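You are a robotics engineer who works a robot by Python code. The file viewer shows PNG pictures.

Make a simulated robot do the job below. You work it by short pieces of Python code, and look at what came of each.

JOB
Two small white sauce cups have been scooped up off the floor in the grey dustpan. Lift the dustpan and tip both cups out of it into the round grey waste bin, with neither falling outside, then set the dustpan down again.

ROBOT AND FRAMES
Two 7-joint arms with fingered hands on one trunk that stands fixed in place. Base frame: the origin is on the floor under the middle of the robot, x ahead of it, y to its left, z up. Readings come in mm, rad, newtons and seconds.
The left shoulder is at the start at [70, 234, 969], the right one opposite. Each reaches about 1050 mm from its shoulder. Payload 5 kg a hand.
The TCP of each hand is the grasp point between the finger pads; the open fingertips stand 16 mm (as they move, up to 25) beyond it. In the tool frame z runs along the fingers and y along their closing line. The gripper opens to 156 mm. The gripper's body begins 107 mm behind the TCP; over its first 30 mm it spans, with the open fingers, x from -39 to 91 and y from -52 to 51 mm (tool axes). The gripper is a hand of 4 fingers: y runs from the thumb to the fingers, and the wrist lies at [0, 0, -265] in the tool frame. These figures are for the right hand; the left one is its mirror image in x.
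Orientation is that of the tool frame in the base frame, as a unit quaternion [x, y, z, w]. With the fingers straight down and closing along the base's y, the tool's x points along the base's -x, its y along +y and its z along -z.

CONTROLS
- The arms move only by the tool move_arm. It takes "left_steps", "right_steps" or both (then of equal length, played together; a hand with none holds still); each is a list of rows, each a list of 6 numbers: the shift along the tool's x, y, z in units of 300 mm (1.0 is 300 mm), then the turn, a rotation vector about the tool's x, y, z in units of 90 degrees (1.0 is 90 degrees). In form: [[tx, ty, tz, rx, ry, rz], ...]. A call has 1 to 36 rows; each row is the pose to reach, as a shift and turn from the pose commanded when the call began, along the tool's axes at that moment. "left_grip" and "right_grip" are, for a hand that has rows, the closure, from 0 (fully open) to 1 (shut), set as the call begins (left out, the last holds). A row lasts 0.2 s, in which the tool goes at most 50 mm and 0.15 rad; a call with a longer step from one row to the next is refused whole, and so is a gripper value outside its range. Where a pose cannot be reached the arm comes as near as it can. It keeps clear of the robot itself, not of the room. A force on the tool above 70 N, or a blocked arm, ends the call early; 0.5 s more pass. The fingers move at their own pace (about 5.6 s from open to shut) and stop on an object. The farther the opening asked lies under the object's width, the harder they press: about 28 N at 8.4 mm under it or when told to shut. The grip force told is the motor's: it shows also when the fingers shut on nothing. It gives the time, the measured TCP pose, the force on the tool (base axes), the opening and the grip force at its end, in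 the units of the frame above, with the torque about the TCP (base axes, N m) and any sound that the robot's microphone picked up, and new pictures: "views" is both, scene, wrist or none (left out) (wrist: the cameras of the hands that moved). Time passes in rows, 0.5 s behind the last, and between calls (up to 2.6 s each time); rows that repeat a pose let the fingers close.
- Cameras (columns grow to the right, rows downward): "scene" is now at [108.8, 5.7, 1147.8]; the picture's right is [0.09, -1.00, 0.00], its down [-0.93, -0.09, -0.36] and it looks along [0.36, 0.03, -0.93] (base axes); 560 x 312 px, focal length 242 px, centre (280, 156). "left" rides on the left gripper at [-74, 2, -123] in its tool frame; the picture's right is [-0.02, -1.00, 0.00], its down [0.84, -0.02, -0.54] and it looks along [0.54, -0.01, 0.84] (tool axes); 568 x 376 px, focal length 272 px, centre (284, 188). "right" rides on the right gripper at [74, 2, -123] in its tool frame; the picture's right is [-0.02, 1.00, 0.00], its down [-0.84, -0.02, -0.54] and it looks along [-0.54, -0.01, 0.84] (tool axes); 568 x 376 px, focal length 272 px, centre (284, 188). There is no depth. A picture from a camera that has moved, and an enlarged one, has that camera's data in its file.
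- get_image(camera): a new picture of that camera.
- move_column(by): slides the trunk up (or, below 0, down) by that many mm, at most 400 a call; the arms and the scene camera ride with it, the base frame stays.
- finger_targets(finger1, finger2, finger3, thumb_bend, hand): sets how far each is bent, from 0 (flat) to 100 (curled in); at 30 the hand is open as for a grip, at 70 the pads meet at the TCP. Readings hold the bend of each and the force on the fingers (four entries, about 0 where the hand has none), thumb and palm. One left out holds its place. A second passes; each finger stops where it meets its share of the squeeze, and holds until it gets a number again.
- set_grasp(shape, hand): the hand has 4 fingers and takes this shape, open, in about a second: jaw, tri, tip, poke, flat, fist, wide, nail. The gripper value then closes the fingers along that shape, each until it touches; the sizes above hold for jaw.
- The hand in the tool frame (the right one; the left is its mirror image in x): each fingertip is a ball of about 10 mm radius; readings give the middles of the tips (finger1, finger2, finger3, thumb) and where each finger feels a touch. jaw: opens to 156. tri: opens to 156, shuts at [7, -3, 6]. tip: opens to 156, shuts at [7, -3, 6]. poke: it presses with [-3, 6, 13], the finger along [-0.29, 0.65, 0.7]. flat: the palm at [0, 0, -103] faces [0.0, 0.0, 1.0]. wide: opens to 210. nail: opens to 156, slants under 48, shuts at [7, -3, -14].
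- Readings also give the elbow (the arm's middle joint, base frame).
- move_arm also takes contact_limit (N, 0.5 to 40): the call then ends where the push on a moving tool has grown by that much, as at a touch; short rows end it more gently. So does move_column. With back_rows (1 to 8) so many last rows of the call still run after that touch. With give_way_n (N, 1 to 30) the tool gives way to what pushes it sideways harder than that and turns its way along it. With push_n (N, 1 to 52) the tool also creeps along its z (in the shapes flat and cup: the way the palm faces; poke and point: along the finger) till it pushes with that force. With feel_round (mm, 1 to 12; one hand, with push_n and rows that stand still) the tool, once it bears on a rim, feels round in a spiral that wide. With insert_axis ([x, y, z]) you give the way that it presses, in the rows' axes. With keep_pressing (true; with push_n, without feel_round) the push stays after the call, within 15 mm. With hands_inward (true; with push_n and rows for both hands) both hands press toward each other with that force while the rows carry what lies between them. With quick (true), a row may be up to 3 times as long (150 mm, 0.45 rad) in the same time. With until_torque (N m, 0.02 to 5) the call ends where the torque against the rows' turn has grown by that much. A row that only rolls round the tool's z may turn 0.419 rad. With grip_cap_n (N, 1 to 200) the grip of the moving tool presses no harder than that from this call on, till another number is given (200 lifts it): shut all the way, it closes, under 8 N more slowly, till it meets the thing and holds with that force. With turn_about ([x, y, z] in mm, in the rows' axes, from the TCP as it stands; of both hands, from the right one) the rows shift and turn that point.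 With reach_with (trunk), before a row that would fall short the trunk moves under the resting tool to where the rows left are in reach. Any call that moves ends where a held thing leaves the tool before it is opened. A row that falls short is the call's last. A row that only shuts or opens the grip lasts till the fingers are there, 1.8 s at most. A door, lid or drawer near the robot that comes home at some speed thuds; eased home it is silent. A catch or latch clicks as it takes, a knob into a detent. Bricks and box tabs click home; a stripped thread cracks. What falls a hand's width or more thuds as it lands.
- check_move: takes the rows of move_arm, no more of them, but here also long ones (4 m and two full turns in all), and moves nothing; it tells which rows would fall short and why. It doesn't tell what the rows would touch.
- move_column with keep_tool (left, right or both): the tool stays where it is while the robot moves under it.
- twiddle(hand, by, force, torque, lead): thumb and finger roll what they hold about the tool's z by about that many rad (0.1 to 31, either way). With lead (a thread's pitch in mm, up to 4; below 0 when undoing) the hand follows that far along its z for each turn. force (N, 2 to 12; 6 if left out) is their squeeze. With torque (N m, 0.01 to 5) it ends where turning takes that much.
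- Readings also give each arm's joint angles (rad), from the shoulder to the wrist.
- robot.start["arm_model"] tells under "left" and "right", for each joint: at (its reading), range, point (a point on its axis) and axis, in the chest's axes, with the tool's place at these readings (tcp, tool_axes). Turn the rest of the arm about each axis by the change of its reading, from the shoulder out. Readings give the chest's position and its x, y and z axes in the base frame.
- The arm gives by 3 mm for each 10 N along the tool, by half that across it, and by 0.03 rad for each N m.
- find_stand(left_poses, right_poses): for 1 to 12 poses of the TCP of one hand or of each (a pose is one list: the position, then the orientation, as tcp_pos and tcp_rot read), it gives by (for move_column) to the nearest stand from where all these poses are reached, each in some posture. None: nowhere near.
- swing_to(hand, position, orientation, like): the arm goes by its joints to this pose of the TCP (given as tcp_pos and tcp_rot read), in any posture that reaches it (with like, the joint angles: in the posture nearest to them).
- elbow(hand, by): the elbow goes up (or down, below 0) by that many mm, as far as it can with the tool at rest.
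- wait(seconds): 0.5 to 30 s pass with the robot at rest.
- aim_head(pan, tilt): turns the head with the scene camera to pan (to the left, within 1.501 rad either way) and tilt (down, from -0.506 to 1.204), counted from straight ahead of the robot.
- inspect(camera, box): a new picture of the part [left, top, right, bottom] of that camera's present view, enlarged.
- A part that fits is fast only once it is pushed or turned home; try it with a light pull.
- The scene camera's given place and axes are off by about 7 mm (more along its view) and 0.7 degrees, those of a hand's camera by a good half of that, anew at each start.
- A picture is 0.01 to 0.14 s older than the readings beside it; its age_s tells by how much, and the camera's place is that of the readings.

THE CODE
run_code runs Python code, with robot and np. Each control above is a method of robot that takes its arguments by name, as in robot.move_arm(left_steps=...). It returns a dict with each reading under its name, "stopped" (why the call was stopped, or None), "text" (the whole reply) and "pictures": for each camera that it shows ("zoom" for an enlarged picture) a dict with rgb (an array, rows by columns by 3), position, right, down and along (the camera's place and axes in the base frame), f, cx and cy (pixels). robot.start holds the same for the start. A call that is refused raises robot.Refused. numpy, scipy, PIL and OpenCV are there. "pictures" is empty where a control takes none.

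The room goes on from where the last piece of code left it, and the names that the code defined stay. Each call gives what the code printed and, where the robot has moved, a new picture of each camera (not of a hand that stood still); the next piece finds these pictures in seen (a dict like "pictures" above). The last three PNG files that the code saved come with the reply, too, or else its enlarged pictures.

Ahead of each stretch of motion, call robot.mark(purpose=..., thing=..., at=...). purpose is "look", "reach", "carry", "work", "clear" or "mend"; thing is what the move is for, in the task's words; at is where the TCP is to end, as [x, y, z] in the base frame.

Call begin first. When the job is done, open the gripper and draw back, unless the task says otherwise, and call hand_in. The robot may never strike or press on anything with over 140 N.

Request:
begin()

```text
The code runs in /workdir/runs/start0.
time: 0.0
left_tcp_pos: [406.3, 446.6, 631.4]
left_tcp_rot: [0.0, 1.0, 0.0, 0.001]
left_force: [0.5, 0.0, -0.3]
left_wrist_torque: [-0.02, 0.0, 0.01]
left_grip_width: 155.7
left_gripper_force: 0.1
left_shape: jaw
left_bend: [30.0, 30.0, 30.0, 30.0]
left_finger forces: [0.0, 0.1, 0.0, 0.0, 0.0, 0.1]
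left_fingertips: [[-21.5, 87.8, 6.1], [21.9, 88.2, 6.1], [22.2, -87.7, 5.7], [-22.3, -87.5, 5.7]]
left_joint angles: [0.307, 2.018, -0.731, 2.075, -1.346, 1.042, -1.36]
left_elbow: [55.4, 559.6, 1103.6]
right_tcp_pos: [613.9, 30.1, 580.5]
right_tcp_rot: [0.0, 1.0, 0.0, 0.001]
right_force: [-0.5, -0.4, -0.4]
right_wrist_torque: [-0.02, 0.0, -0.01]
right_grip_width: 156.0
right_gripper_force: 0.0
right_shape: jaw
right_bend: [30.0, 30.0, 30.0, 30.0]
right_finger forces: [0.0, 0.0, 0.1, 0.0, 0.0, 0.0]
right_fingertips: [[23.0, 87.2, 6.1], [-22.4, 86.8, 6.6], [-22.6, -87.6, 5.7], [21.8, -87.0, 5.7]]
right_joint angles: [1.194, 0.365, -1.326, 1.335, -1.936, 1.585, 2.494]
right_elbow: [390.4, -329.6, 850.2]
trunk travel left (down, up): [-355.0, 585.0]
chest position: [-0.7, -0.4, 969.7]
chest axes: [[1.0, -0.0002, -0.0001], [0.0002, 1.0, -0.0002], [0.0001, 0.0002, 1.0]]
head pan, tilt: [0.093, 1.201]
at 0 s; pictures: scene, right, left
```

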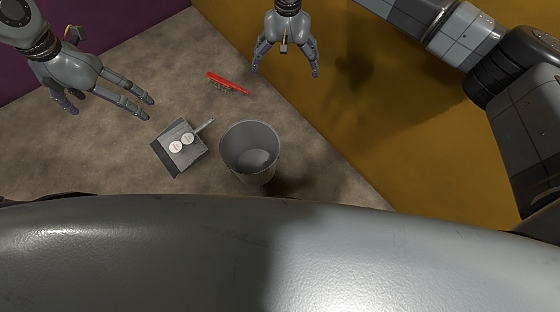

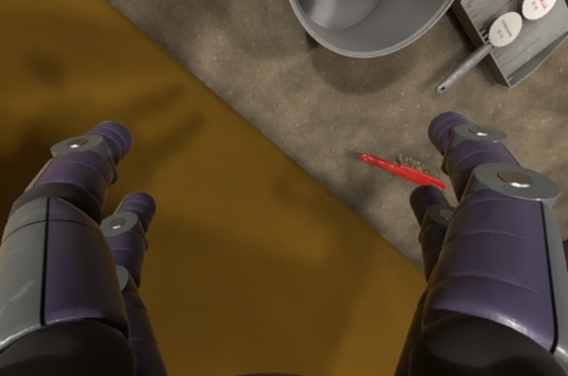

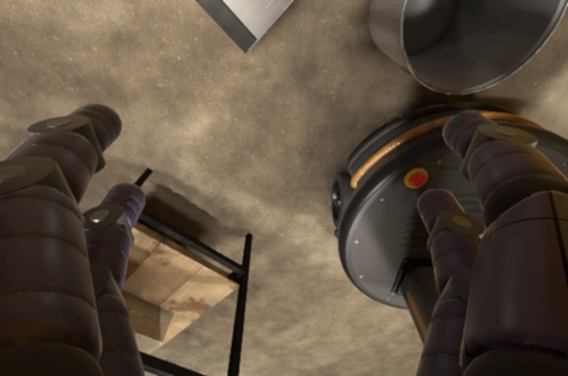

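```python
from PIL import Image
import json
print(robot.start.keys())
for k,p in robot.start['pictures'].items():
    print(k,{a:b for a,b in p.items() if a!='rgb'})
print(robot.start['arm_model'])
z1=robot.inspect(camera='scene',box=[140,100,230,190])
z2=robot.inspect(camera='scene',box=[205,105,295,195])
z3=robot.inspect(camera='right',box=[418,0,568,110])
for z in (z1,z2,z3):
    p=z['pictures']['zoom'];print({a:b for a,b in p.items() if a!='rgb'},p['rgb'].shape)
```

```text
dict_keys(['stopped', 'text', 'time', 'left_tcp_pos', 'left_tcp_rot', 'left_force', 'left_wrist_torque', 'left_grip_width', 'left_gripper_force', 'left_shape', 'left_bend', 'left_finger forces', 'left_fingertips', 'left_joint angles', 'left_elbow', 'right_tcp_pos', 'right_tcp_rot', 'right_force', 'right_wrist_torque', 'right_grip_width', 'right_gripper_force', 'right_shape', 'right_bend', 'right_finger forces', 'right_fingertips', 'right_joint angles', 'right_elbow', 'trunk travel left (down, up)', 'chest position', 'chest axes', 'head pan, tilt', 'pictures', 'arm_model'])
scene {'position': array([ 108.8,    5.7, 1147.8]), 'right': array([ 9.290e-02, -9.957e-01,  2.000e-04]), 'down': array([-0.9281, -0.0867, -0.3622]), 'along': array([ 0.3607,  0.0335, -0.9321]), 'f': 242.1, 'cx': 280.0, 'cy': 156.0, 'age_s': 0.047}
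right {'position': array([541.8,  30.2, 703.1]), 'right': array([ 2.360e-02,  9.997e-01, -5.000e-04]), 'down': array([ 0.8383, -0.0195,  0.5449]), 'along': array([ 0.5447, -0.0134, -0.8385]), 'f': 272.2, 'cx': 284.0, 'cy': 188.0, 'age_s': 0.04}
left {'position': array([480.3, 449.6, 754.2]), 'right': array([ 2.230e-02, -9.997e-01,  3.000e-04]), 'down': array([-0.8378, -0.0185,  0.5456]), 'along': array([-0.5455, -0.0123, -0.8381]), 'f': 272.2, 'cx': 284.0, 'cy': 188.0, 'age_s': 0.035}
{'left': {'at': [0.30683, 2.0183, -0.73147, 2.07432, -1.34582, 1.04161, -1.35909], 'range': [[-1.15192, 2.96706], [-0.40143, 2.56563], [-2.56563, 2.56563], [0.03491, 2.51327], [-2.86234, 2.86234], [-2.00713, 2.00713], [-3.00197, 3.00197]], 'point': [[69.9, 156.8, 0.1], [69.9, 233.4, 0.1], [56.1, 328.4, 43.6], [53.2, 559.7, 133.7], [177.7, 565.6, 71.8], [405.8, 447.0, -73.4], [405.9, 447.0, -128.4]], 'axis': [[0.0, -1.0, -0.0002], [0.9533, -0.0001, 0.3021], [0.1308, -0.9014, -0.4127], [-0.434, 0.3222, -0.8413], [-0.8438, 0.1818, 0.5049], [0.2108, 0.9775, 0.0004], [-0.0001, -0.0004, 1.0]], 'slides': [False, False, False, False, False, False, False], 'tcp': [405.9, 447.1, -338.0], 'tool_axes': [[-1.0, 0.0007, -0.0001], [0.0007, 1.0, 0.0004], [0.0001, 0.0004, -1.0]]}, 'right': {'at': [1.19311, 0.36565, -1.3268, 1.335, -1.93627, 1.58424, 2.4946], 'range': [[-1.15192, 2.96706], [-0.40143, 2.56563], [-2.56563, 2.56563], [0.03491, 2.51327], [-2.86234, 2.86234], [-2.00713, 2.00713], [-3.00197, 3.00197]], 'point': [[69.9, -157.2, 0.1], [69.9, -233.8, 0.0], [161.4, -271.5, -36.3], [388.4, -329.6, -117.8], [494.5, -240.1, -127.7], [613.7, 30.0, -123.7], [613.7, 30.0, -178.7]], 'axis': [[0.0, -1.0, -0.0002], [-0.3686, 0.0002, -0.9296], [0.8681, -0.3574, -0.3443], [0.2774, -0.2257, 0.9339], [0.603, 0.7977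, 0.0137], [-0.7977, 0.603, 0.0], [0.0002, 0.0002, -1.0]], 'slides': [False, False, False, False, False, False, False], 'tcp': [613.7, 30.1, -388.3], 'tool_axes': [[-1.0, 0.0002, -0.0002], [0.0002, 1.0, 0.0002], [0.0002, 0.0002, -1.0]]}}
{'position': array([ 108.8,    5.7, 1147.8]), 'right': array([ 9.290e-02, -9.957e-01,  2.000e-04]), 'down': array([-0.9281, -0.0867, -0.3622]), 'along': array([ 0.3607,  0.0335, -0.9321]), 'f': 839.2, 'cx': 609.3, 'cy': 194.1, 'age_s': 0.047} (312, 560, 3)
{'position': array([ 108.8,    5.7, 1147.8]), 'right': array([ 9.290e-02, -9.957e-01,  2.000e-04]), 'down': array([-0.9281, -0.0867, -0.3622]), 'along': array([ 0.3607,  0.0335, -0.9321]), 'f': 839.2, 'cx': 384.0, 'cy': 176.8, 'age_s': 0.047} (312, 560, 3)
{'position': array([541.8,  30.2, 703.1]), 'right': array([ 2.360e-02,  9.997e-01, -5.000e-04]), 'down': array([ 0.8383, -0.0195,  0.5449]), 'along': array([ 0.5447, -0.0134, -0.8385]), 'f': 930.3, 'cx': -402.8, 'cy': 642.6, 'age_s': 0.04} (376, 568, 3)
at 0 s; pictures: 002_zoom.png, 003_zoom.png, 004_zoom.png
```

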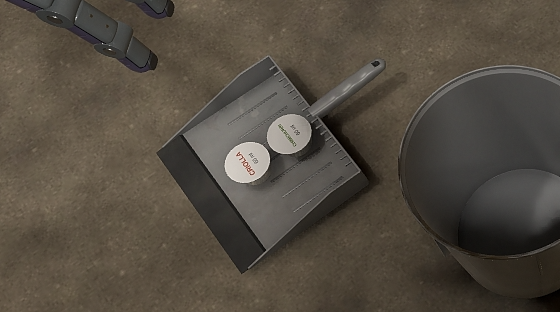

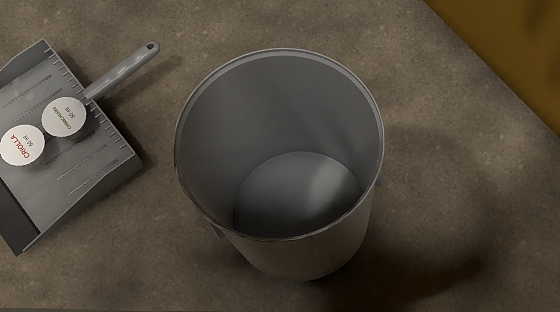

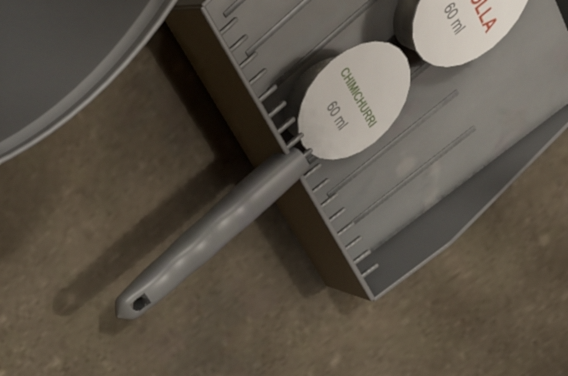

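```python
Z={}
Z['s_pan']=z1['pictures']['zoom'];Z['s_bin']=z2['pictures']['zoom'];Z['r_pan']=z3['pictures']['zoom']
def insp(name,cam,box):
    z=robot.inspect(camera=cam,box=box); Z[name]=z['pictures']['zoom']; return Z[name]
def save(p,fn,s=2):
    im=Image.fromarray(np.asarray(p['rgb']).astype('uint8'));im=im.resize((im.width*s,im.height*s),Image.LANCZOS);im.save(fn)
insp('s_h','scene',[175,110,225,145]);save(Z['s_h'],'a.png')
insp('r_bin','right',[280,0,470,100]);save(Z['r_bin'],'b.png')
insp('l_all','left',[180,0,568,200]);save(Z['l_all'],'c.png')
```

```text
at 0 s; pictures: a.png, b.png, c.png
```

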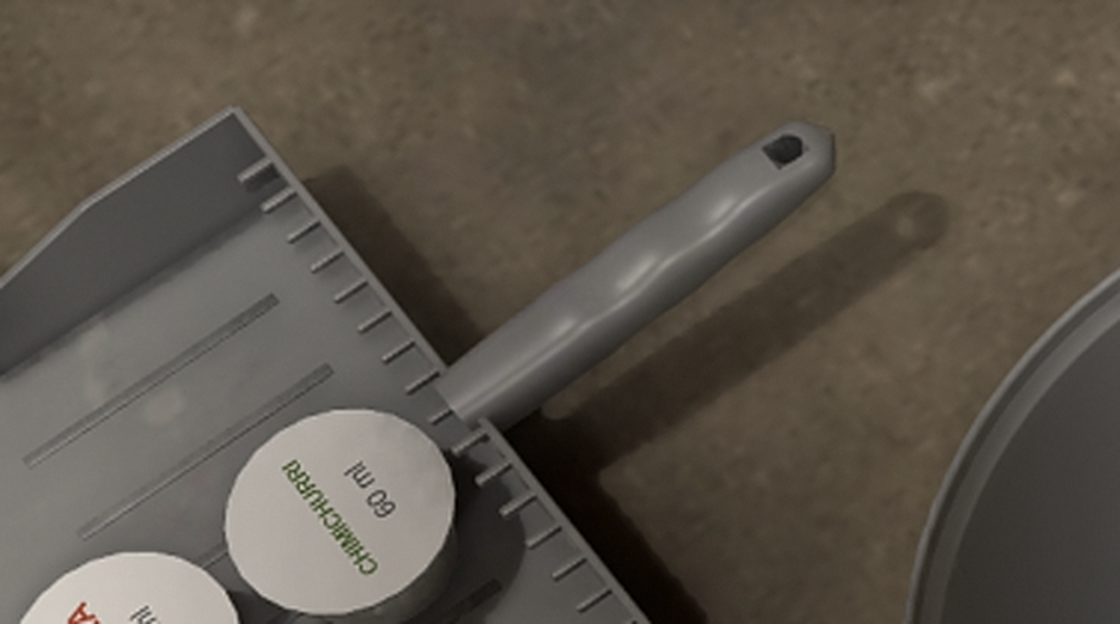

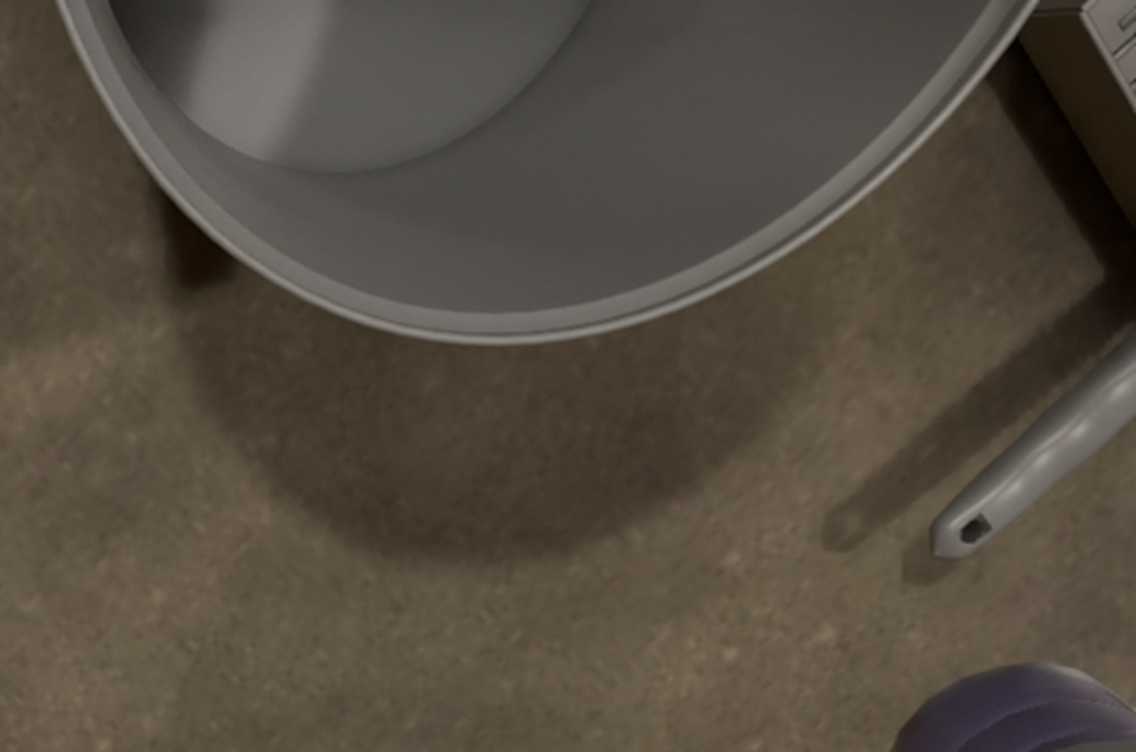

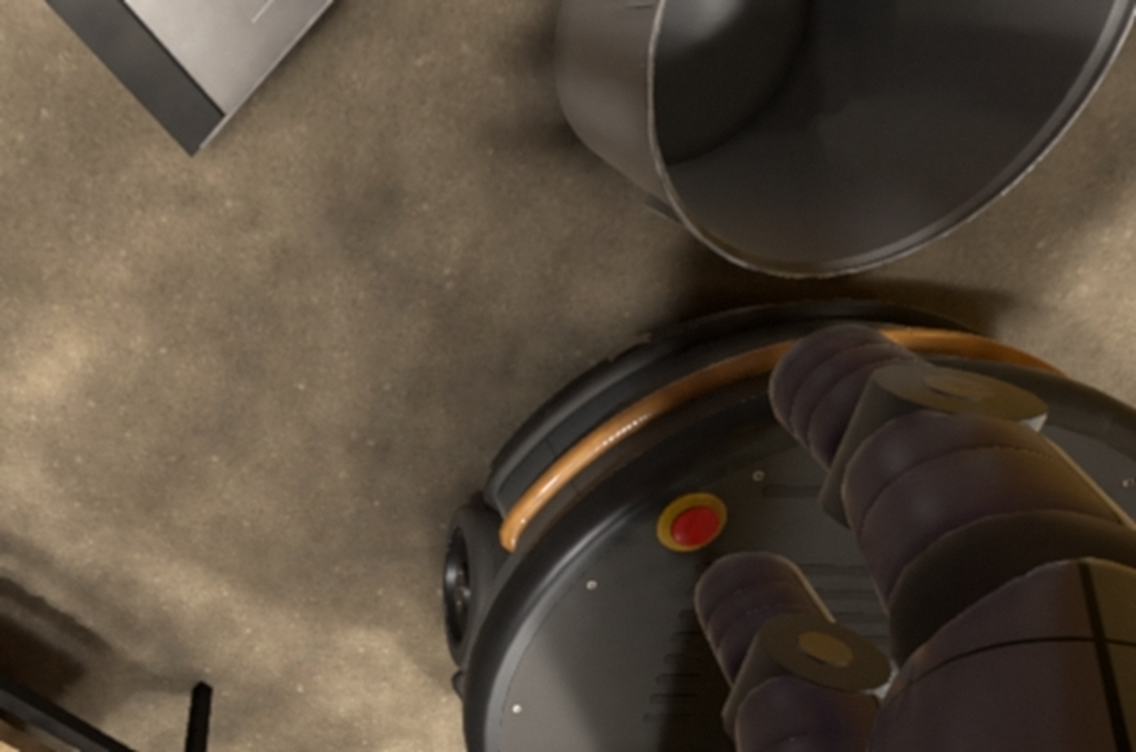

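```python
def ray(p,u,v):
    d=p['along']+p['right']*(u-p['cx'])/p['f']+p['down']*(v-p['cy'])/p['f']
    return np.array(p['position'],float),d/np.linalg.norm(d)
def tri(*obs):
    A=np.zeros((3,3));b=np.zeros(3);rs=[ray(*o) for o in obs]
    for o,d in rs:
        M=np.eye(3)-np.outer(d,d);A+=M;b+=M@o
    x=np.linalg.solve(A,b)
    return x.round(1),[round(float(np.linalg.norm(np.cross(x-o,d))),1) for o,d in rs]
def onz(p,u,v,z):
    o,d=ray(p,u,v);return (o+d*(z-o[2])/d[2]).round(1)
def proj(p,X):
    r=np.asarray(X,float)-p['position'];z=r@p['along']
    return np.stack([p['cx']+p['f']*(r@p['right'])/z,p['cy']+p['f']*(r@p['down'])/z],-1)
print('hole',tri((Z['s_h'],783/2,150/2),(Z['r_pan'],141,303)))
print('tip',tri((Z['s_h'],832/2,130/2),(Z['r_pan'],118,317)))
print('backcorner far',tri((Z['s_h'],235/2,108/2),(Z['r_pan'],373,299)))
print('backcorner near',tri((Z['s_pan'],361,172),(Z['r_pan'],203,5)))
print('handle root',tri((Z['s_h'],455/2,400/2),(Z['r_pan'],301,157)))
print('cup1',tri((Z['s_h'],340/2,511/2),(Z['r_pan'],354,100)))
print('lip near',tri((Z['s_pan'],242,273),(Z['l_all'],193/2,155/2)))
print('lip near z0',onz(Z['s_pan'],242,273,0),onz(Z['l_all'],193/2,155/2,0))
print('lip far z0',onz(Z['s_pan'],156,152,0))
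print('cup2',onz(Z['s_pan'],247,162,35))
# bin rim
pts={'s_bin':[(281,48),(340,64),(372,100),(384,145),(368,190),(330,227),(275,241),(220,226),(185,190),(175,150),(190,98),(230,60)],
'r_bin':[(57/2,0),(120/2,135/2),(240/2,262/2),(380/2,330/2),(500/2,346/2),(650/2,322/2),(800/2,247/2),(930/2,137/2),(1035/2,5/2)],
'l_all':[(657/2,5/2),(648/2,100/2),(672/2,205/2),(740/2,263/2),(820/2,277/2),(920/2,252/2),(1030/2,175/2),(1110/2,65/2)]}
from scipy.optimize import least_squares
def res(x):
    r=[]
    for k,l in pts.items():
        for u,v in l:
            o,d=ray(Z[k],u,v);P=o+d*(x[2]-o[2])/d[2];r.append(np.hypot(*(P[:2]-x[:2]))-x[3])
    return r
s=least_squares(res,[450,150,280,120]);print(s.x,np.round(s.fun,1))
S0=robot.start['pictures']['scene']
print('wall corner',onz(S0,191,6,0),'wall r',onz(S0,290,103,0),onz(S0,395,209,0),'wall l',onz(S0,0,107,0))
R0=robot.start['pictures']['right']
print(onz(R0,110,3,0),onz(R0,420,262,0))
print('brush',onz(S0,208,73,20),onz(S0,249,93,20))
```

```text
hole (array([707.9, 408.1,  40.5]), [8.6, 8.6])
tip (array([717.6, 396.2,  37.7]), [8.4, 8.4])
backcorner far (array([714.1, 579.4,  24.6]), [8.9, 8.9])
backcorner near (array([536.5, 397.2,  34.2]), [7.4, 7.4])
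handle root (array([620.7, 487.1,  36. ]), [9.0, 9.0])
cup1 (array([590.6, 519.6,  19.1]), [9.0, 9.0])
lip near (array([387. , 545.5,   7.8]), [5.4, 5.4])
lip near z0 [385.3 553.5   0. ] [389.9 542.5   0. ]
lip far z0 [557.2 728.6   0. ]
cup2 [540.3 571.2  35. ]
[481.84413867 154.06705007 272.82142965 118.92729851] [ 0.6 -3.6 -7.6 -5.5 -5.7 -1.6  1.2  3.4  5.1  5.2  5.   5.   7.2  7.3
  5.3  2.7  0.6 -1.8 -4.6 -6.8 -8.5  1.7 -1.9 -1.7 -3.2 -2.5  0.2  2.6
  1.9]
wall corner [1570.9  740.8    0. ] wall r [872.9  21.    0. ] [ 337.7 -514.6    0. ] wall l [ 698.2 1612.6    0. ]
[ 518.5 -341.7    0. ] [1340.4  519.7    0. ]
brush [1017.8  507.3   20. ] [903.4 252.8  20. ]
at 0 s; pictures: none, as the robot has not moved
```

```python
from scipy.spatial.transform import Rotation as Rot, Slerp
AM=robot.start['arm_model']
def fk(side,q,chest):
    m=AM[side];R=np.eye(3);t=np.zeros(3);P=[];A=[]
    for i in range(7):
        p=np.array(m['point'][i]);a=np.array(m['axis'][i]);a=a/np.linalg.norm(a)
        P.append(R@p+t+chest);A.append(R@a)
        Ri=Rot.from_rotvec(a*(q[i]-m['at'][i])).as_matrix()
        t=t+R@(p-Ri@p);R=R@Ri
    return R@np.array(m['tcp'])+t+chest,R@np.array(m['tool_axes']).T,np.array(P),np.array(A)
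def ori(head,tilt=0):
    h=np.array([np.cos(np.radians(head)),np.sin(np.radians(head)),0]);z=np.array([0,0,-1.]);t=np.radians(tilt)
    x=h*np.cos(t)+z*np.sin(t);zz=z*np.cos(t)-h*np.sin(t)
    return Rot.from_matrix(np.stack([x,np.cross(zz,x),zz],1))
def pose(p,R): return list(map(float,p))+list(map(float,R.as_quat()))
print(robot.find_stand(left_poses=[pose([655,455,35],ori(137))])['text'])
print(robot.find_stand(left_poses=[pose([655,455,350],ori(137)),pose([650,400,350],ori(235)),pose([593,312,500],ori(235,45))])['text'])
c=robot.check_move(right_steps=[[0,0,-0.5,0,0,0],[0,0,-1.1,0,0,0]]);print(c)
insp('s_elb','scene',[400,0,560,160]);save(Z['s_elb'],'a.png')
save(S0,'b.png',3)
print(proj(Z['s_elb'],robot.start['right_elbow'])*2)
```

```text
by: -300.0
by: -300.0
{'stopped': None, 'text': 'every row is in reach\nright fingertips at the last pose, as now bent (base frame): [[592.0, 117.0, 905.0], [636.0, 117.0, 905.0], [636.0, -57.0, 905.0], [592.0, -57.0, 905.0]]', 'every row is in reach': '', 'right fingertips at the last pose, as now bent (base frame)': [[592.0, 117.0, 905.0], [636.0, 117.0, 905.0], [636.0, -57.0, 905.0], [592.0, -57.0, 905.0]], 'pictures': {}}
[952.23880788 288.75253281]
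at 0 s; pictures: scene, a.png, b.png
```

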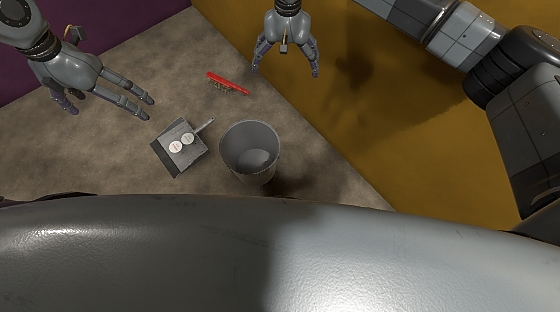

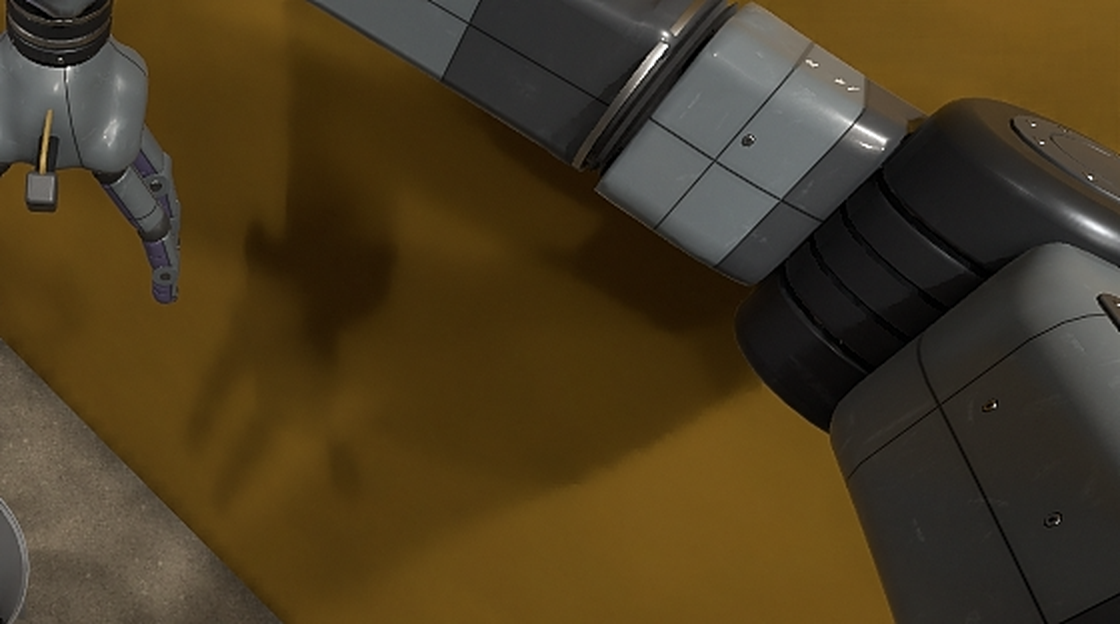

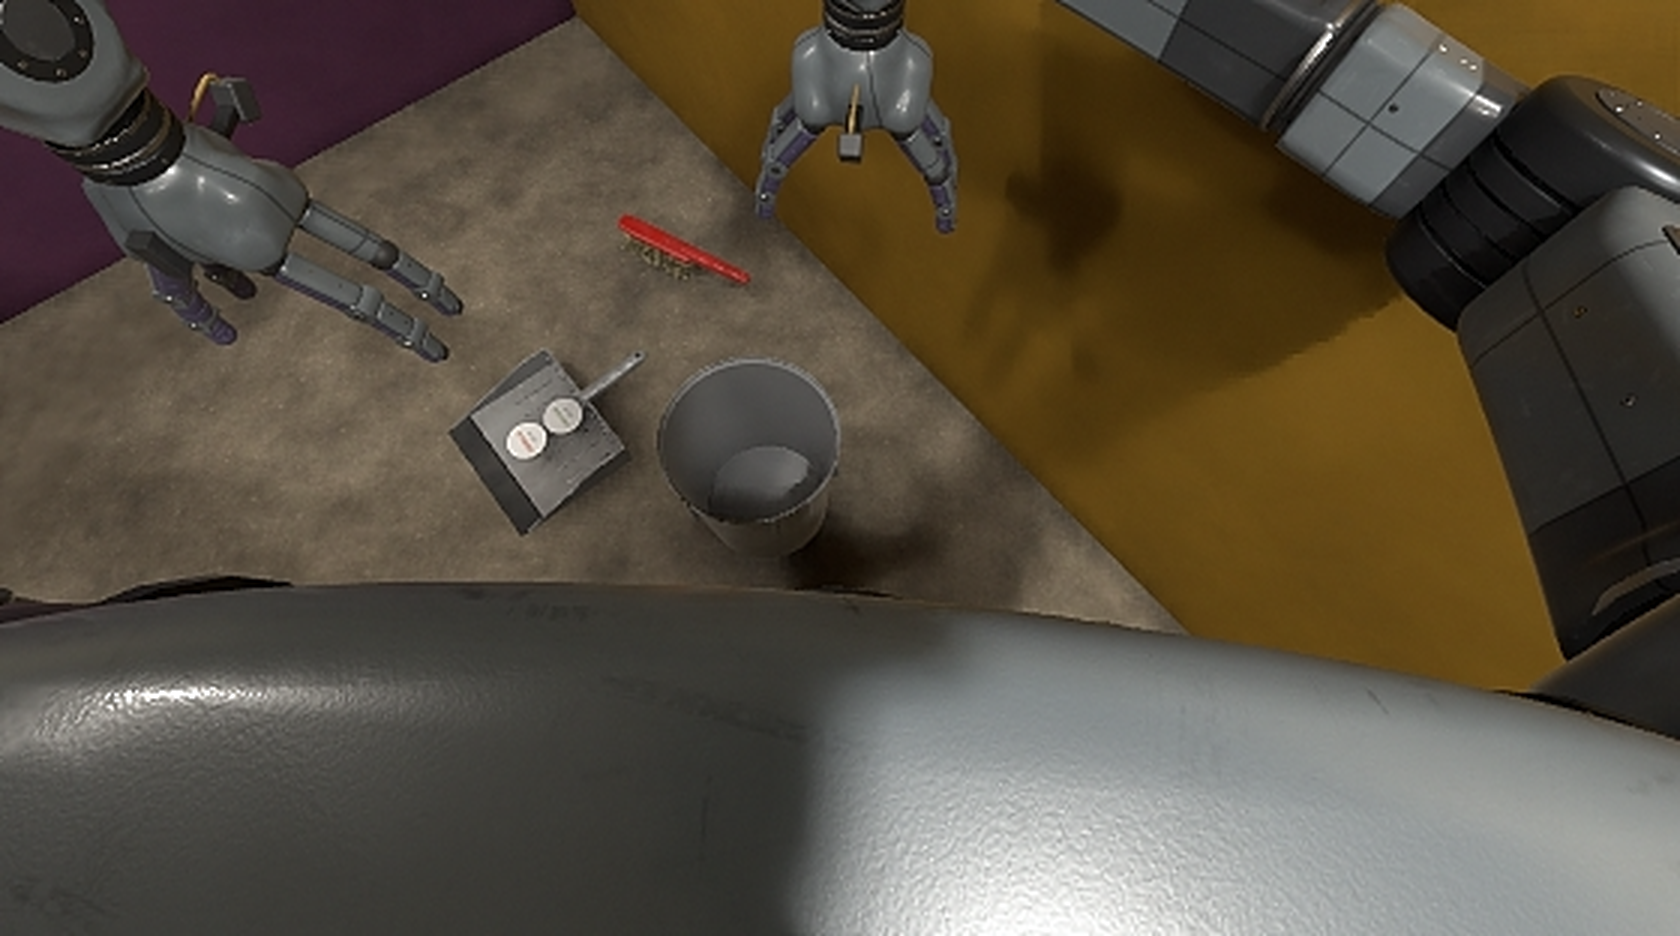

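```python
chest0=np.array(robot.start['chest position'])
qR=np.array(robot.start['right_joint angles']);qL=np.array(robot.start['left_joint angles'])
t,R,P,A=fk('right',qR,chest0);print(t,P)
S=P[1];E=P[3];W=P[5];l1=np.linalg.norm(E-S);l2=np.linalg.norm(W-E);print(l1,l2)
n=np.array([1,-1,0])/2**.5
def worst(W):
    d=np.linalg.norm(W-S);u=(W-S)/d;a=(l1**2-l2**2+d*d)/(2*d);r=np.sqrt(l1**2-a*a)
    return 855/2**.5-((S+a*u)@n+r*np.sqrt(1-(u@n)**2)),d
print('now',855/2**.5-E@n)
for dv in ([0,0,300],[30,30,280],[20,50,280],[50,50,280]):
    print(dv,[np.round(worst(W+np.array(dv)*s),0).tolist() for s in np.linspace(0,1,6)])
def ik(side,p,R,q0,chest):
    rg=np.array(AM[side]['range'])
    def f(q):
        t,Rq,_,_=fk(side,q,chest)
        return np.r_[(t-p),300*Rot.from_matrix(Rq@R.as_matrix().T).as_rotvec(),0.5*(q-q0)]
    s=least_squares(f,np.clip(q0,rg[:,0]+1e-3,rg[:,1]-1e-3),bounds=(rg[:,0],rg[:,1]));return s.x,np.linalg.norm(s.fun[:6])
def sim(side,q,keys):
    for (p0,R0_,c0),(p1,R1,c1) in zip(keys[:-1],keys[1:]):
        sl=Slerp([0,1],Rot.concatenate([R0_,R1]))
        for s in np.linspace(0.1,1,10):
            ch=chest0+[0,0,c0+(c1-c0)*s]
            q,e=ik(side,np.array(p0)*(1-s)+np.array(p1)*s,sl(s),q,ch)
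        print(p1,c1,q.round(2),round(e,1),fk(side,q,ch)[2][3].round())
    return q
sim('left',qL,[([406,447,631],ori(180),0),([655,455,500],ori(137),0),([655,455,200],ori(137),-300),([655,455,35],ori(137),-300),([655,455,335],ori(137),0),([650,400,360],ori(235),0),([593,312,500],ori(235,45),0)])
```

```text
[613.19082197  30.12357515 582.30442267] [[  69.2        -157.6         969.8       ]
 [  69.20007537 -234.2         969.70000003]
 [ 160.75511242 -271.83602397  933.47245678]
 [ 387.869906   -329.78530093  852.18523863]
 [ 493.95197325 -240.24124935  842.49360129]
 [ 613.05801901   29.89380118  846.90430848]
 [ 613.08563772   29.92078136  791.90432203]]
352.8409413037595 424.389715897575
now 97.11743453681203
[0, 0, 300] [[83.0, 617.0], [79.0, 608.0], [77.0, 605.0], [78.0, 607.0], [83.0, 616.0], [90.0, 630.0]]
[30, 30, 280] [[83.0, 617.0], [83.0, 616.0], [85.0, 621.0], [90.0, 630.0], [99.0, 645.0], [112.0, 664.0]]
[20, 50, 280] [[83.0, 617.0], [84.0, 616.0], [88.0, 621.0], [95.0, 630.0], [105.0, 645.0], [120.0, 664.0]]
[50, 50, 280] [[83.0, 617.0], [86.0, 622.0], [91.0, 631.0], [100.0, 646.0], [113.0, 666.0], [132.0, 690.0]]
[655, 455, 500] 0 [ 0.7   0.93 -0.68  1.15 -2.06  1.49 -2.3 ] 0.0 [236. 502. 813.]
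[655, 455, 200] -300 [ 0.7   0.93 -0.68  1.15 -2.06  1.49 -2.3 ] 0.0 [236. 502. 513.]
[655, 455, 35] -300 [ 0.67  0.7  -0.73  0.76 -2.13  1.21 -2.45] 0.0 [263. 444. 464.]
[655, 455, 335] 0 [ 0.67  0.7  -0.73  0.76 -2.13  1.21 -2.45] 0.0 [263. 444. 764.]
[650, 400, 360] 0 [ 0.57  0.69 -0.59  0.98 -2.27  1.33 -0.61] 0.0 [245. 442. 746.]
[593, 312, 500] 0 [ 0.75  0.91 -1.17  1.86 -2.86  1.67  0.28] 0.0 [242. 491. 802.]
at 0 s; pictures: none, as the robot has not moved
```

```python
cur={s:(np.array(robot.start[s+'_tcp_pos'],float),Rot.from_quat(robot.start[s+'_tcp_rot'])) for s in ('left','right')}
def rows(side,path):
    p0,R0_=cur[side]
    return [list(map(float,np.r_[R0_.inv().apply(np.array(p)-p0)/300,(R0_.inv()*R).as_rotvec()/(np.pi/2)])) for p,R in path]
def ease(s): return s*s*(3-2*s)
def line(side,p1,R1,n):
    p0,R0_=cur[side];sl=Slerp([0,1],Rot.concatenate([R0_,R1]))
    return [(p0+(np.array(p1)-p0)*ease(s),sl(min(1,ease(s)))) for s in np.linspace(0,1,n+1)[1:]]
def show(r,sides=('left',)):
    print('stopped',r['stopped'])
    print('\n'.join(l for l in r['text'].split('\n') if not any(l.startswith(s+'_') for s in ('left','right') if s not in sides)))
pl=line('left',[660,452,520],ori(137),16)
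p0,Rr=cur['right']
pr=[(p0+np.array([40,50,0])*ease(min(1,s*1.6))+np.array([0,0,260])*ease(s),Rr) for s in np.linspace(0,1,17)[1:]]
c=robot.check_move(left_steps=rows('left',pl),right_steps=rows('right',pr));print(c['text'])
if 'every row is in reach' in c['text']:
    robot.mark(purpose='reach',thing='grey dustpan',at=[660,452,520])
    r=robot.move_arm(left_steps=rows('left',pl),right_steps=rows('right',pr),left_grip=0.5,views='both')
    show(r,('left','right'));cur['left']=pl[-1];cur['right']=pr[-1];V1=r['pictures']
```

```text
every row is in reach
left fingertips at the last pose, as now bent (base frame): [[736.0, 502.0, 513.0], [703.0, 532.0, 513.0], [583.0, 403.0, 513.0], [615.0, 373.0, 513.0]]
right fingertips at the last pose, as now bent (base frame): [[632.0, 167.0, 835.0], [676.0, 167.0, 835.0], [676.0, -7.0, 835.0], [632.0, -7.0, 835.0]]
stopped None
time: 3.7
left_tcp_pos: [659.3, 453.3, 519.5]
left_tcp_rot: [0.364, 0.931, -0.001, -0.002]
left_force: [0.3, 0.2, 0.1]
left_wrist_torque: [0.0, -0.03, -0.02]
left_grip_width: 77.0
left_gripper_force: 0.2
left_shape: jaw
left_bend: [50.0, 50.0, 50.0, 50.0]
left_finger forces: [0.0, 0.0, 0.1, 0.0, 0.1, 0.1]
left_fingertips: [[-22.5, 47.7, 6.2], [22.0, 48.3, 5.6], [21.4, -47.2, 5.6], [-21.7, -48.6, 7.0]]
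left_joint angles: [0.686, 0.902, -0.588, 1.173, -2.114, 1.564, -2.306]
left_elbow: [237.2, 498.0, 806.0]
right_tcp_pos: [655.5, 81.0, 840.4]
right_tcp_rot: [0.0, 1.0, -0.001, 0.0]
right_force: [-0.4, -0.4, 0.1]
right_wrist_torque: [-0.04, 0.0, 0.0]
right_grip_width: 156.0
right_gripper_force: 0.1
right_shape: jaw
right_bend: [30.0, 30.0, 30.0, 30.0]
right_finger forces: [0.0, 0.1, 0.1, 0.1, 0.0, 0.1]
right_fingertips: [[23.0, 87.2, 6.1], [-22.4, 86.8, 6.6], [-22.6, -87.6, 5.7], [21.8, -87.0, 5.7]]
right_joint angles: [1.621, 0.152, -1.293, 1.037, -1.676, 1.843, 2.449]
right_elbow: [423.4, -256.7, 995.1]
left joints allow a turn about the tool's z of: [0.698, -5.585]
right joints allow a turn about the tool's z of: [0.524, -5.411]
trunk travel left (down, up): [-355.0, 585.0]
chest position: [-0.5, -0.5, 969.2]
chest axes: [[1.0, 0.0, -0.0003], [0.0, 1.0, -0.0001], [0.0003, 0.0001, 1.0]]
head pan, tilt: [0.093, 1.201]
at 4 s; pictures: scene, right, left
```

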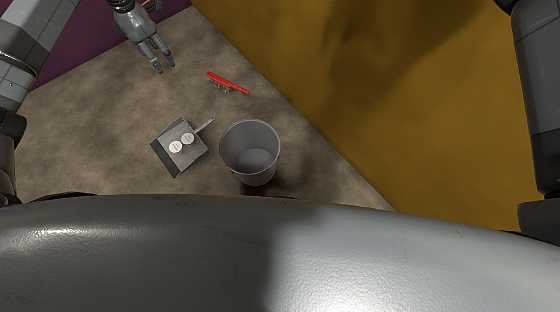

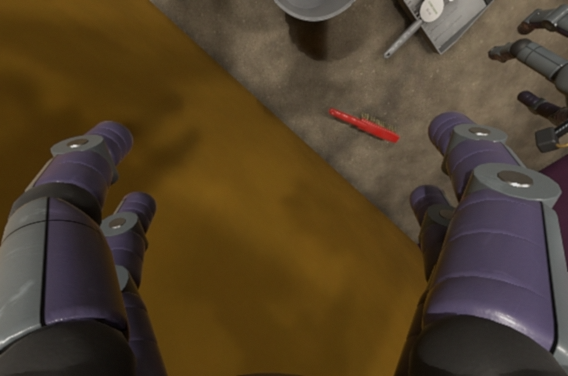

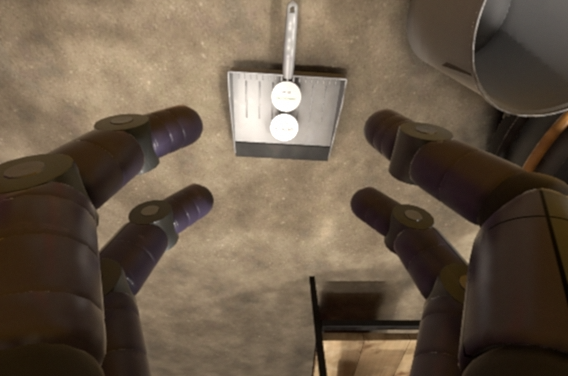

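```python
insp('l1_pan','left',[200,0,380,170]);save(Z['l1_pan'],'a.png')
insp('l1_bin','left',[398,0,568,125]);save(Z['l1_bin'],'b.png')
print('shelf',onz(V1['left'],312,277,0))
robot.mark(purpose='reach',thing='grey dustpan',at=[660,452,200])
r=robot.move_column(by=-320);show(r,('left','right'))
for s in cur: cur[s]=(cur[s][0]+[0,0,-320],cur[s][1])
insp('l2_pan','left',[150,0,430,250]);save(Z['l2_pan'],'c.png')
```

```text
shelf [ 44.4 858.3   0. ]
stopped None
time: 8.1
left_tcp_pos: [659.4, 452.6, 200.4]
left_tcp_rot: [0.364, 0.931, 0.0, -0.001]
left_force: [0.7, 1.1, 0.4]
left_wrist_torque: [0.0, 0.0, 0.02]
left_grip_width: 77.0
left_gripper_force: 0.1
left_shape: jaw
left_bend: [50.0, 50.0, 50.0, 50.0]
left_finger forces: [0.1, 0.0, 0.1, 0.1, 0.1, 0.1]
left_fingertips: [[-22.5, 47.7, 6.2], [22.0, 48.3, 5.6], [21.4, -47.2, 5.6], [-21.7, -48.6, 7.0]]
left_joint angles: [0.691, 0.904, -0.597, 1.169, -2.108, 1.56, -2.304]
left_elbow: [239.8, 496.8, 488.3]
right_tcp_pos: [655.7, 80.5, 520.4]
right_tcp_rot: [0.0, 1.0, 0.0, 0.001]
right_force: [0.3, 0.7, 1.1]
right_wrist_torque: [-0.01, -0.01, -0.01]
right_grip_width: 156.0
right_gripper_force: 0.0
right_shape: jaw
right_bend: [30.0, 30.0, 30.0, 30.0]
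right_finger forces: [0.1, 0.0, 0.0, 0.0, 0.0, 0.0]
right_fingertips: [[23.0, 87.2, 6.1], [-22.4, 86.8, 6.6], [-22.6, -87.6, 5.7], [21.8, -87.0, 5.7]]
right_joint angles: [1.62, 0.152, -1.29, 1.037, -1.677, 1.843, 2.447]
right_elbow: [417.7, -256.6, 676.5]
trunk travel left (down, up): [-35.0, 905.0]
chest position: [-0.3, -0.1, 649.1]
chest axes: [[1.0, 0.0, -0.0002], [0.0, 1.0, -0.0002], [0.0002, 0.0002, 1.0]]
head pan, tilt: [0.093, 1.201]
at 8 s; pictures: scene, right, left, a.png, b.png, c.png
```

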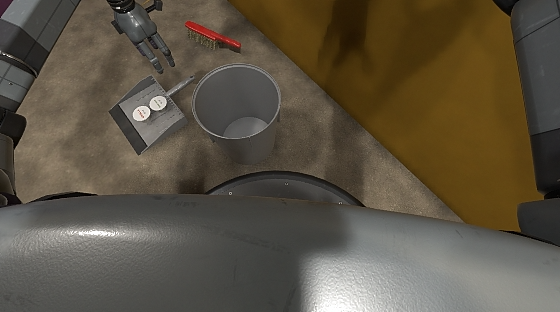

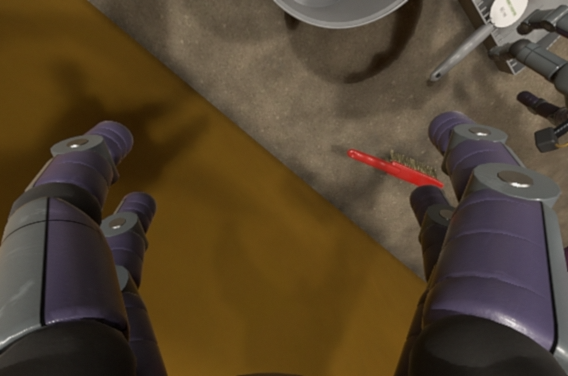

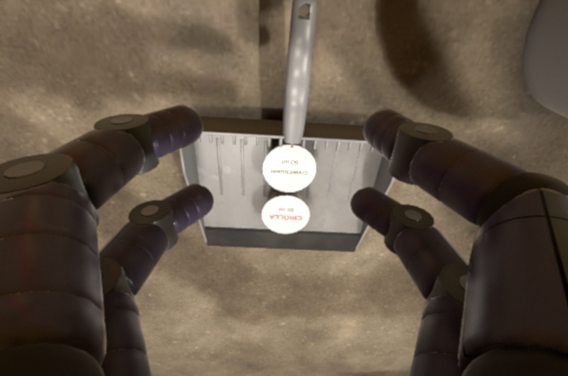

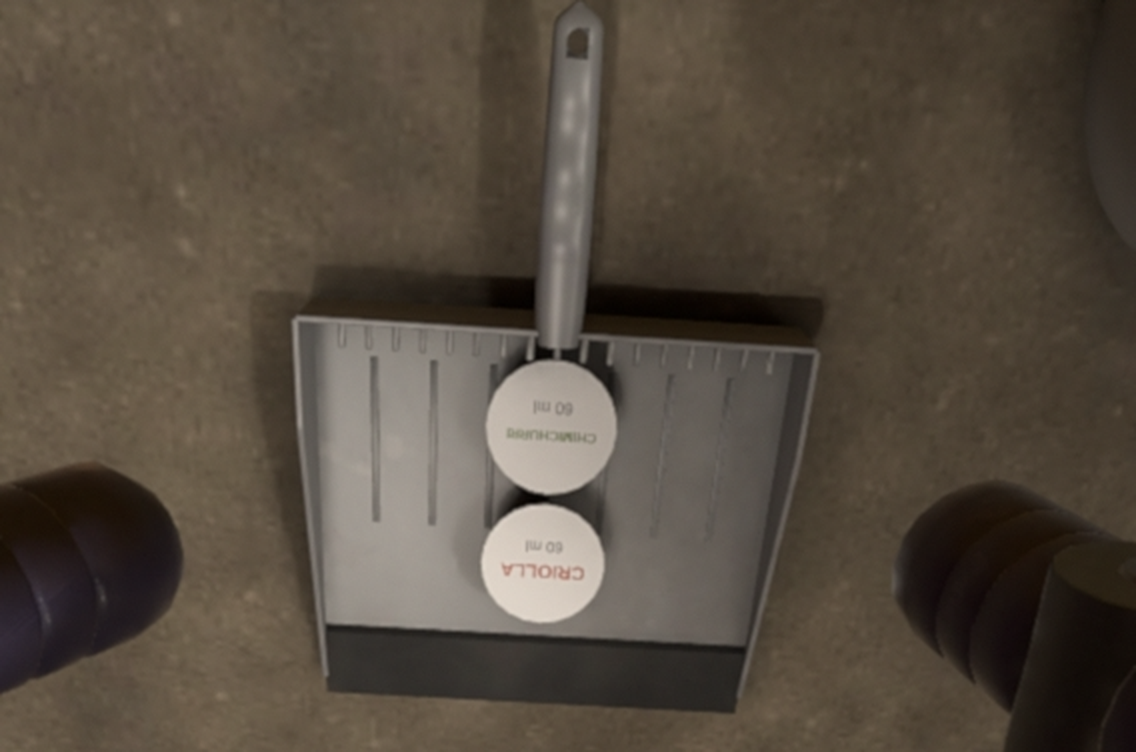

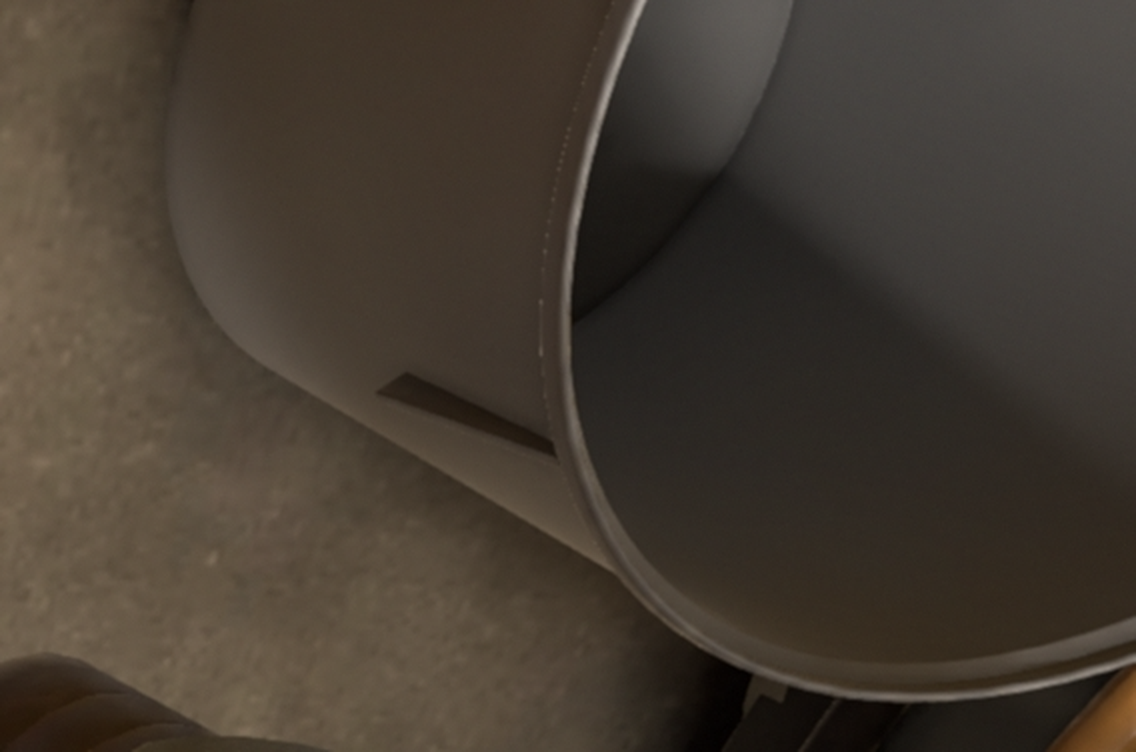

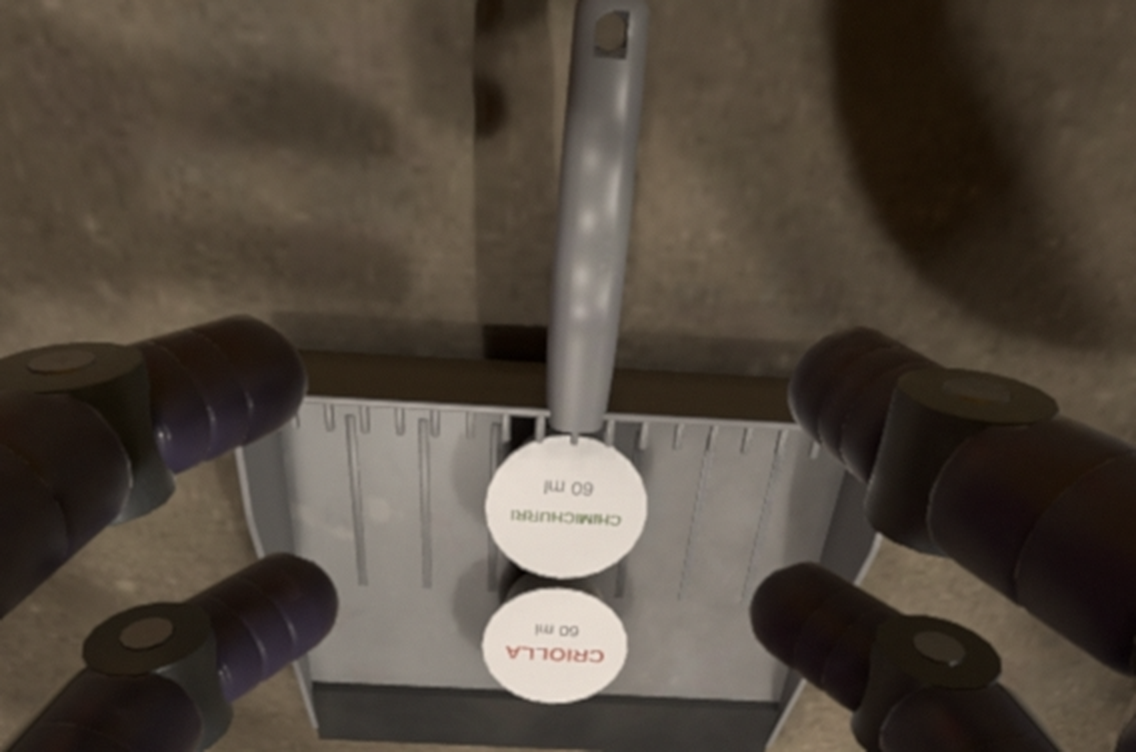

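```python
V2=dict(seen)
insp('s2_pan','scene',[100,65,205,160]);save(Z['s2_pan'],'a.png',3)
insp('s2_bin','scene',[185,55,290,170]);save(Z['s2_bin'],'b.png',3)
insp('r2_pan','right',[410,0,550,92]);save(Z['r2_pan'],'c.png')
for nme,a,b in [('hole front',(577,58),(610,58)),('root top',(557,348),(576,431)),('cup1',(551,427),(566,506)),('cup2',(543,563),(555,645)),('lipL',(328,690),(319,738)),('lipR',(737,712),(766,751)),('strip L',(326,625),(313,682)),('tooth',(396,349),(400,434))]:
    print(nme,tri((Z['l1_pan'],a[0]/2,a[1]/2),(Z['l2_pan'],b[0]/2,b[1]/2)))
```

```text
hole front (array([700.9, 396. ,  62.4]), [0.8, 0.8])
root top (array([622.1, 475.1,  58.9]), [0.3, 0.3])
cup1 (array([593.3, 503.8,  39.6]), [0.5, 0.5])
cup2 (array([544.1, 552.5,  40.9]), [0.7, 0.7])
lipL (array([560. , 705.6,   8.6]), [0.7, 0.7])
lipR (array([384.3, 536.7,  -1.2]), [0.1, 0.1])
strip L (array([589. , 675.2,  11.4]), [0.3, 0.3])
tooth (array([664.6, 530.3,  47.1]), [5.7, 5.7])
at 8 s; pictures: a.png, b.png, c.png
```

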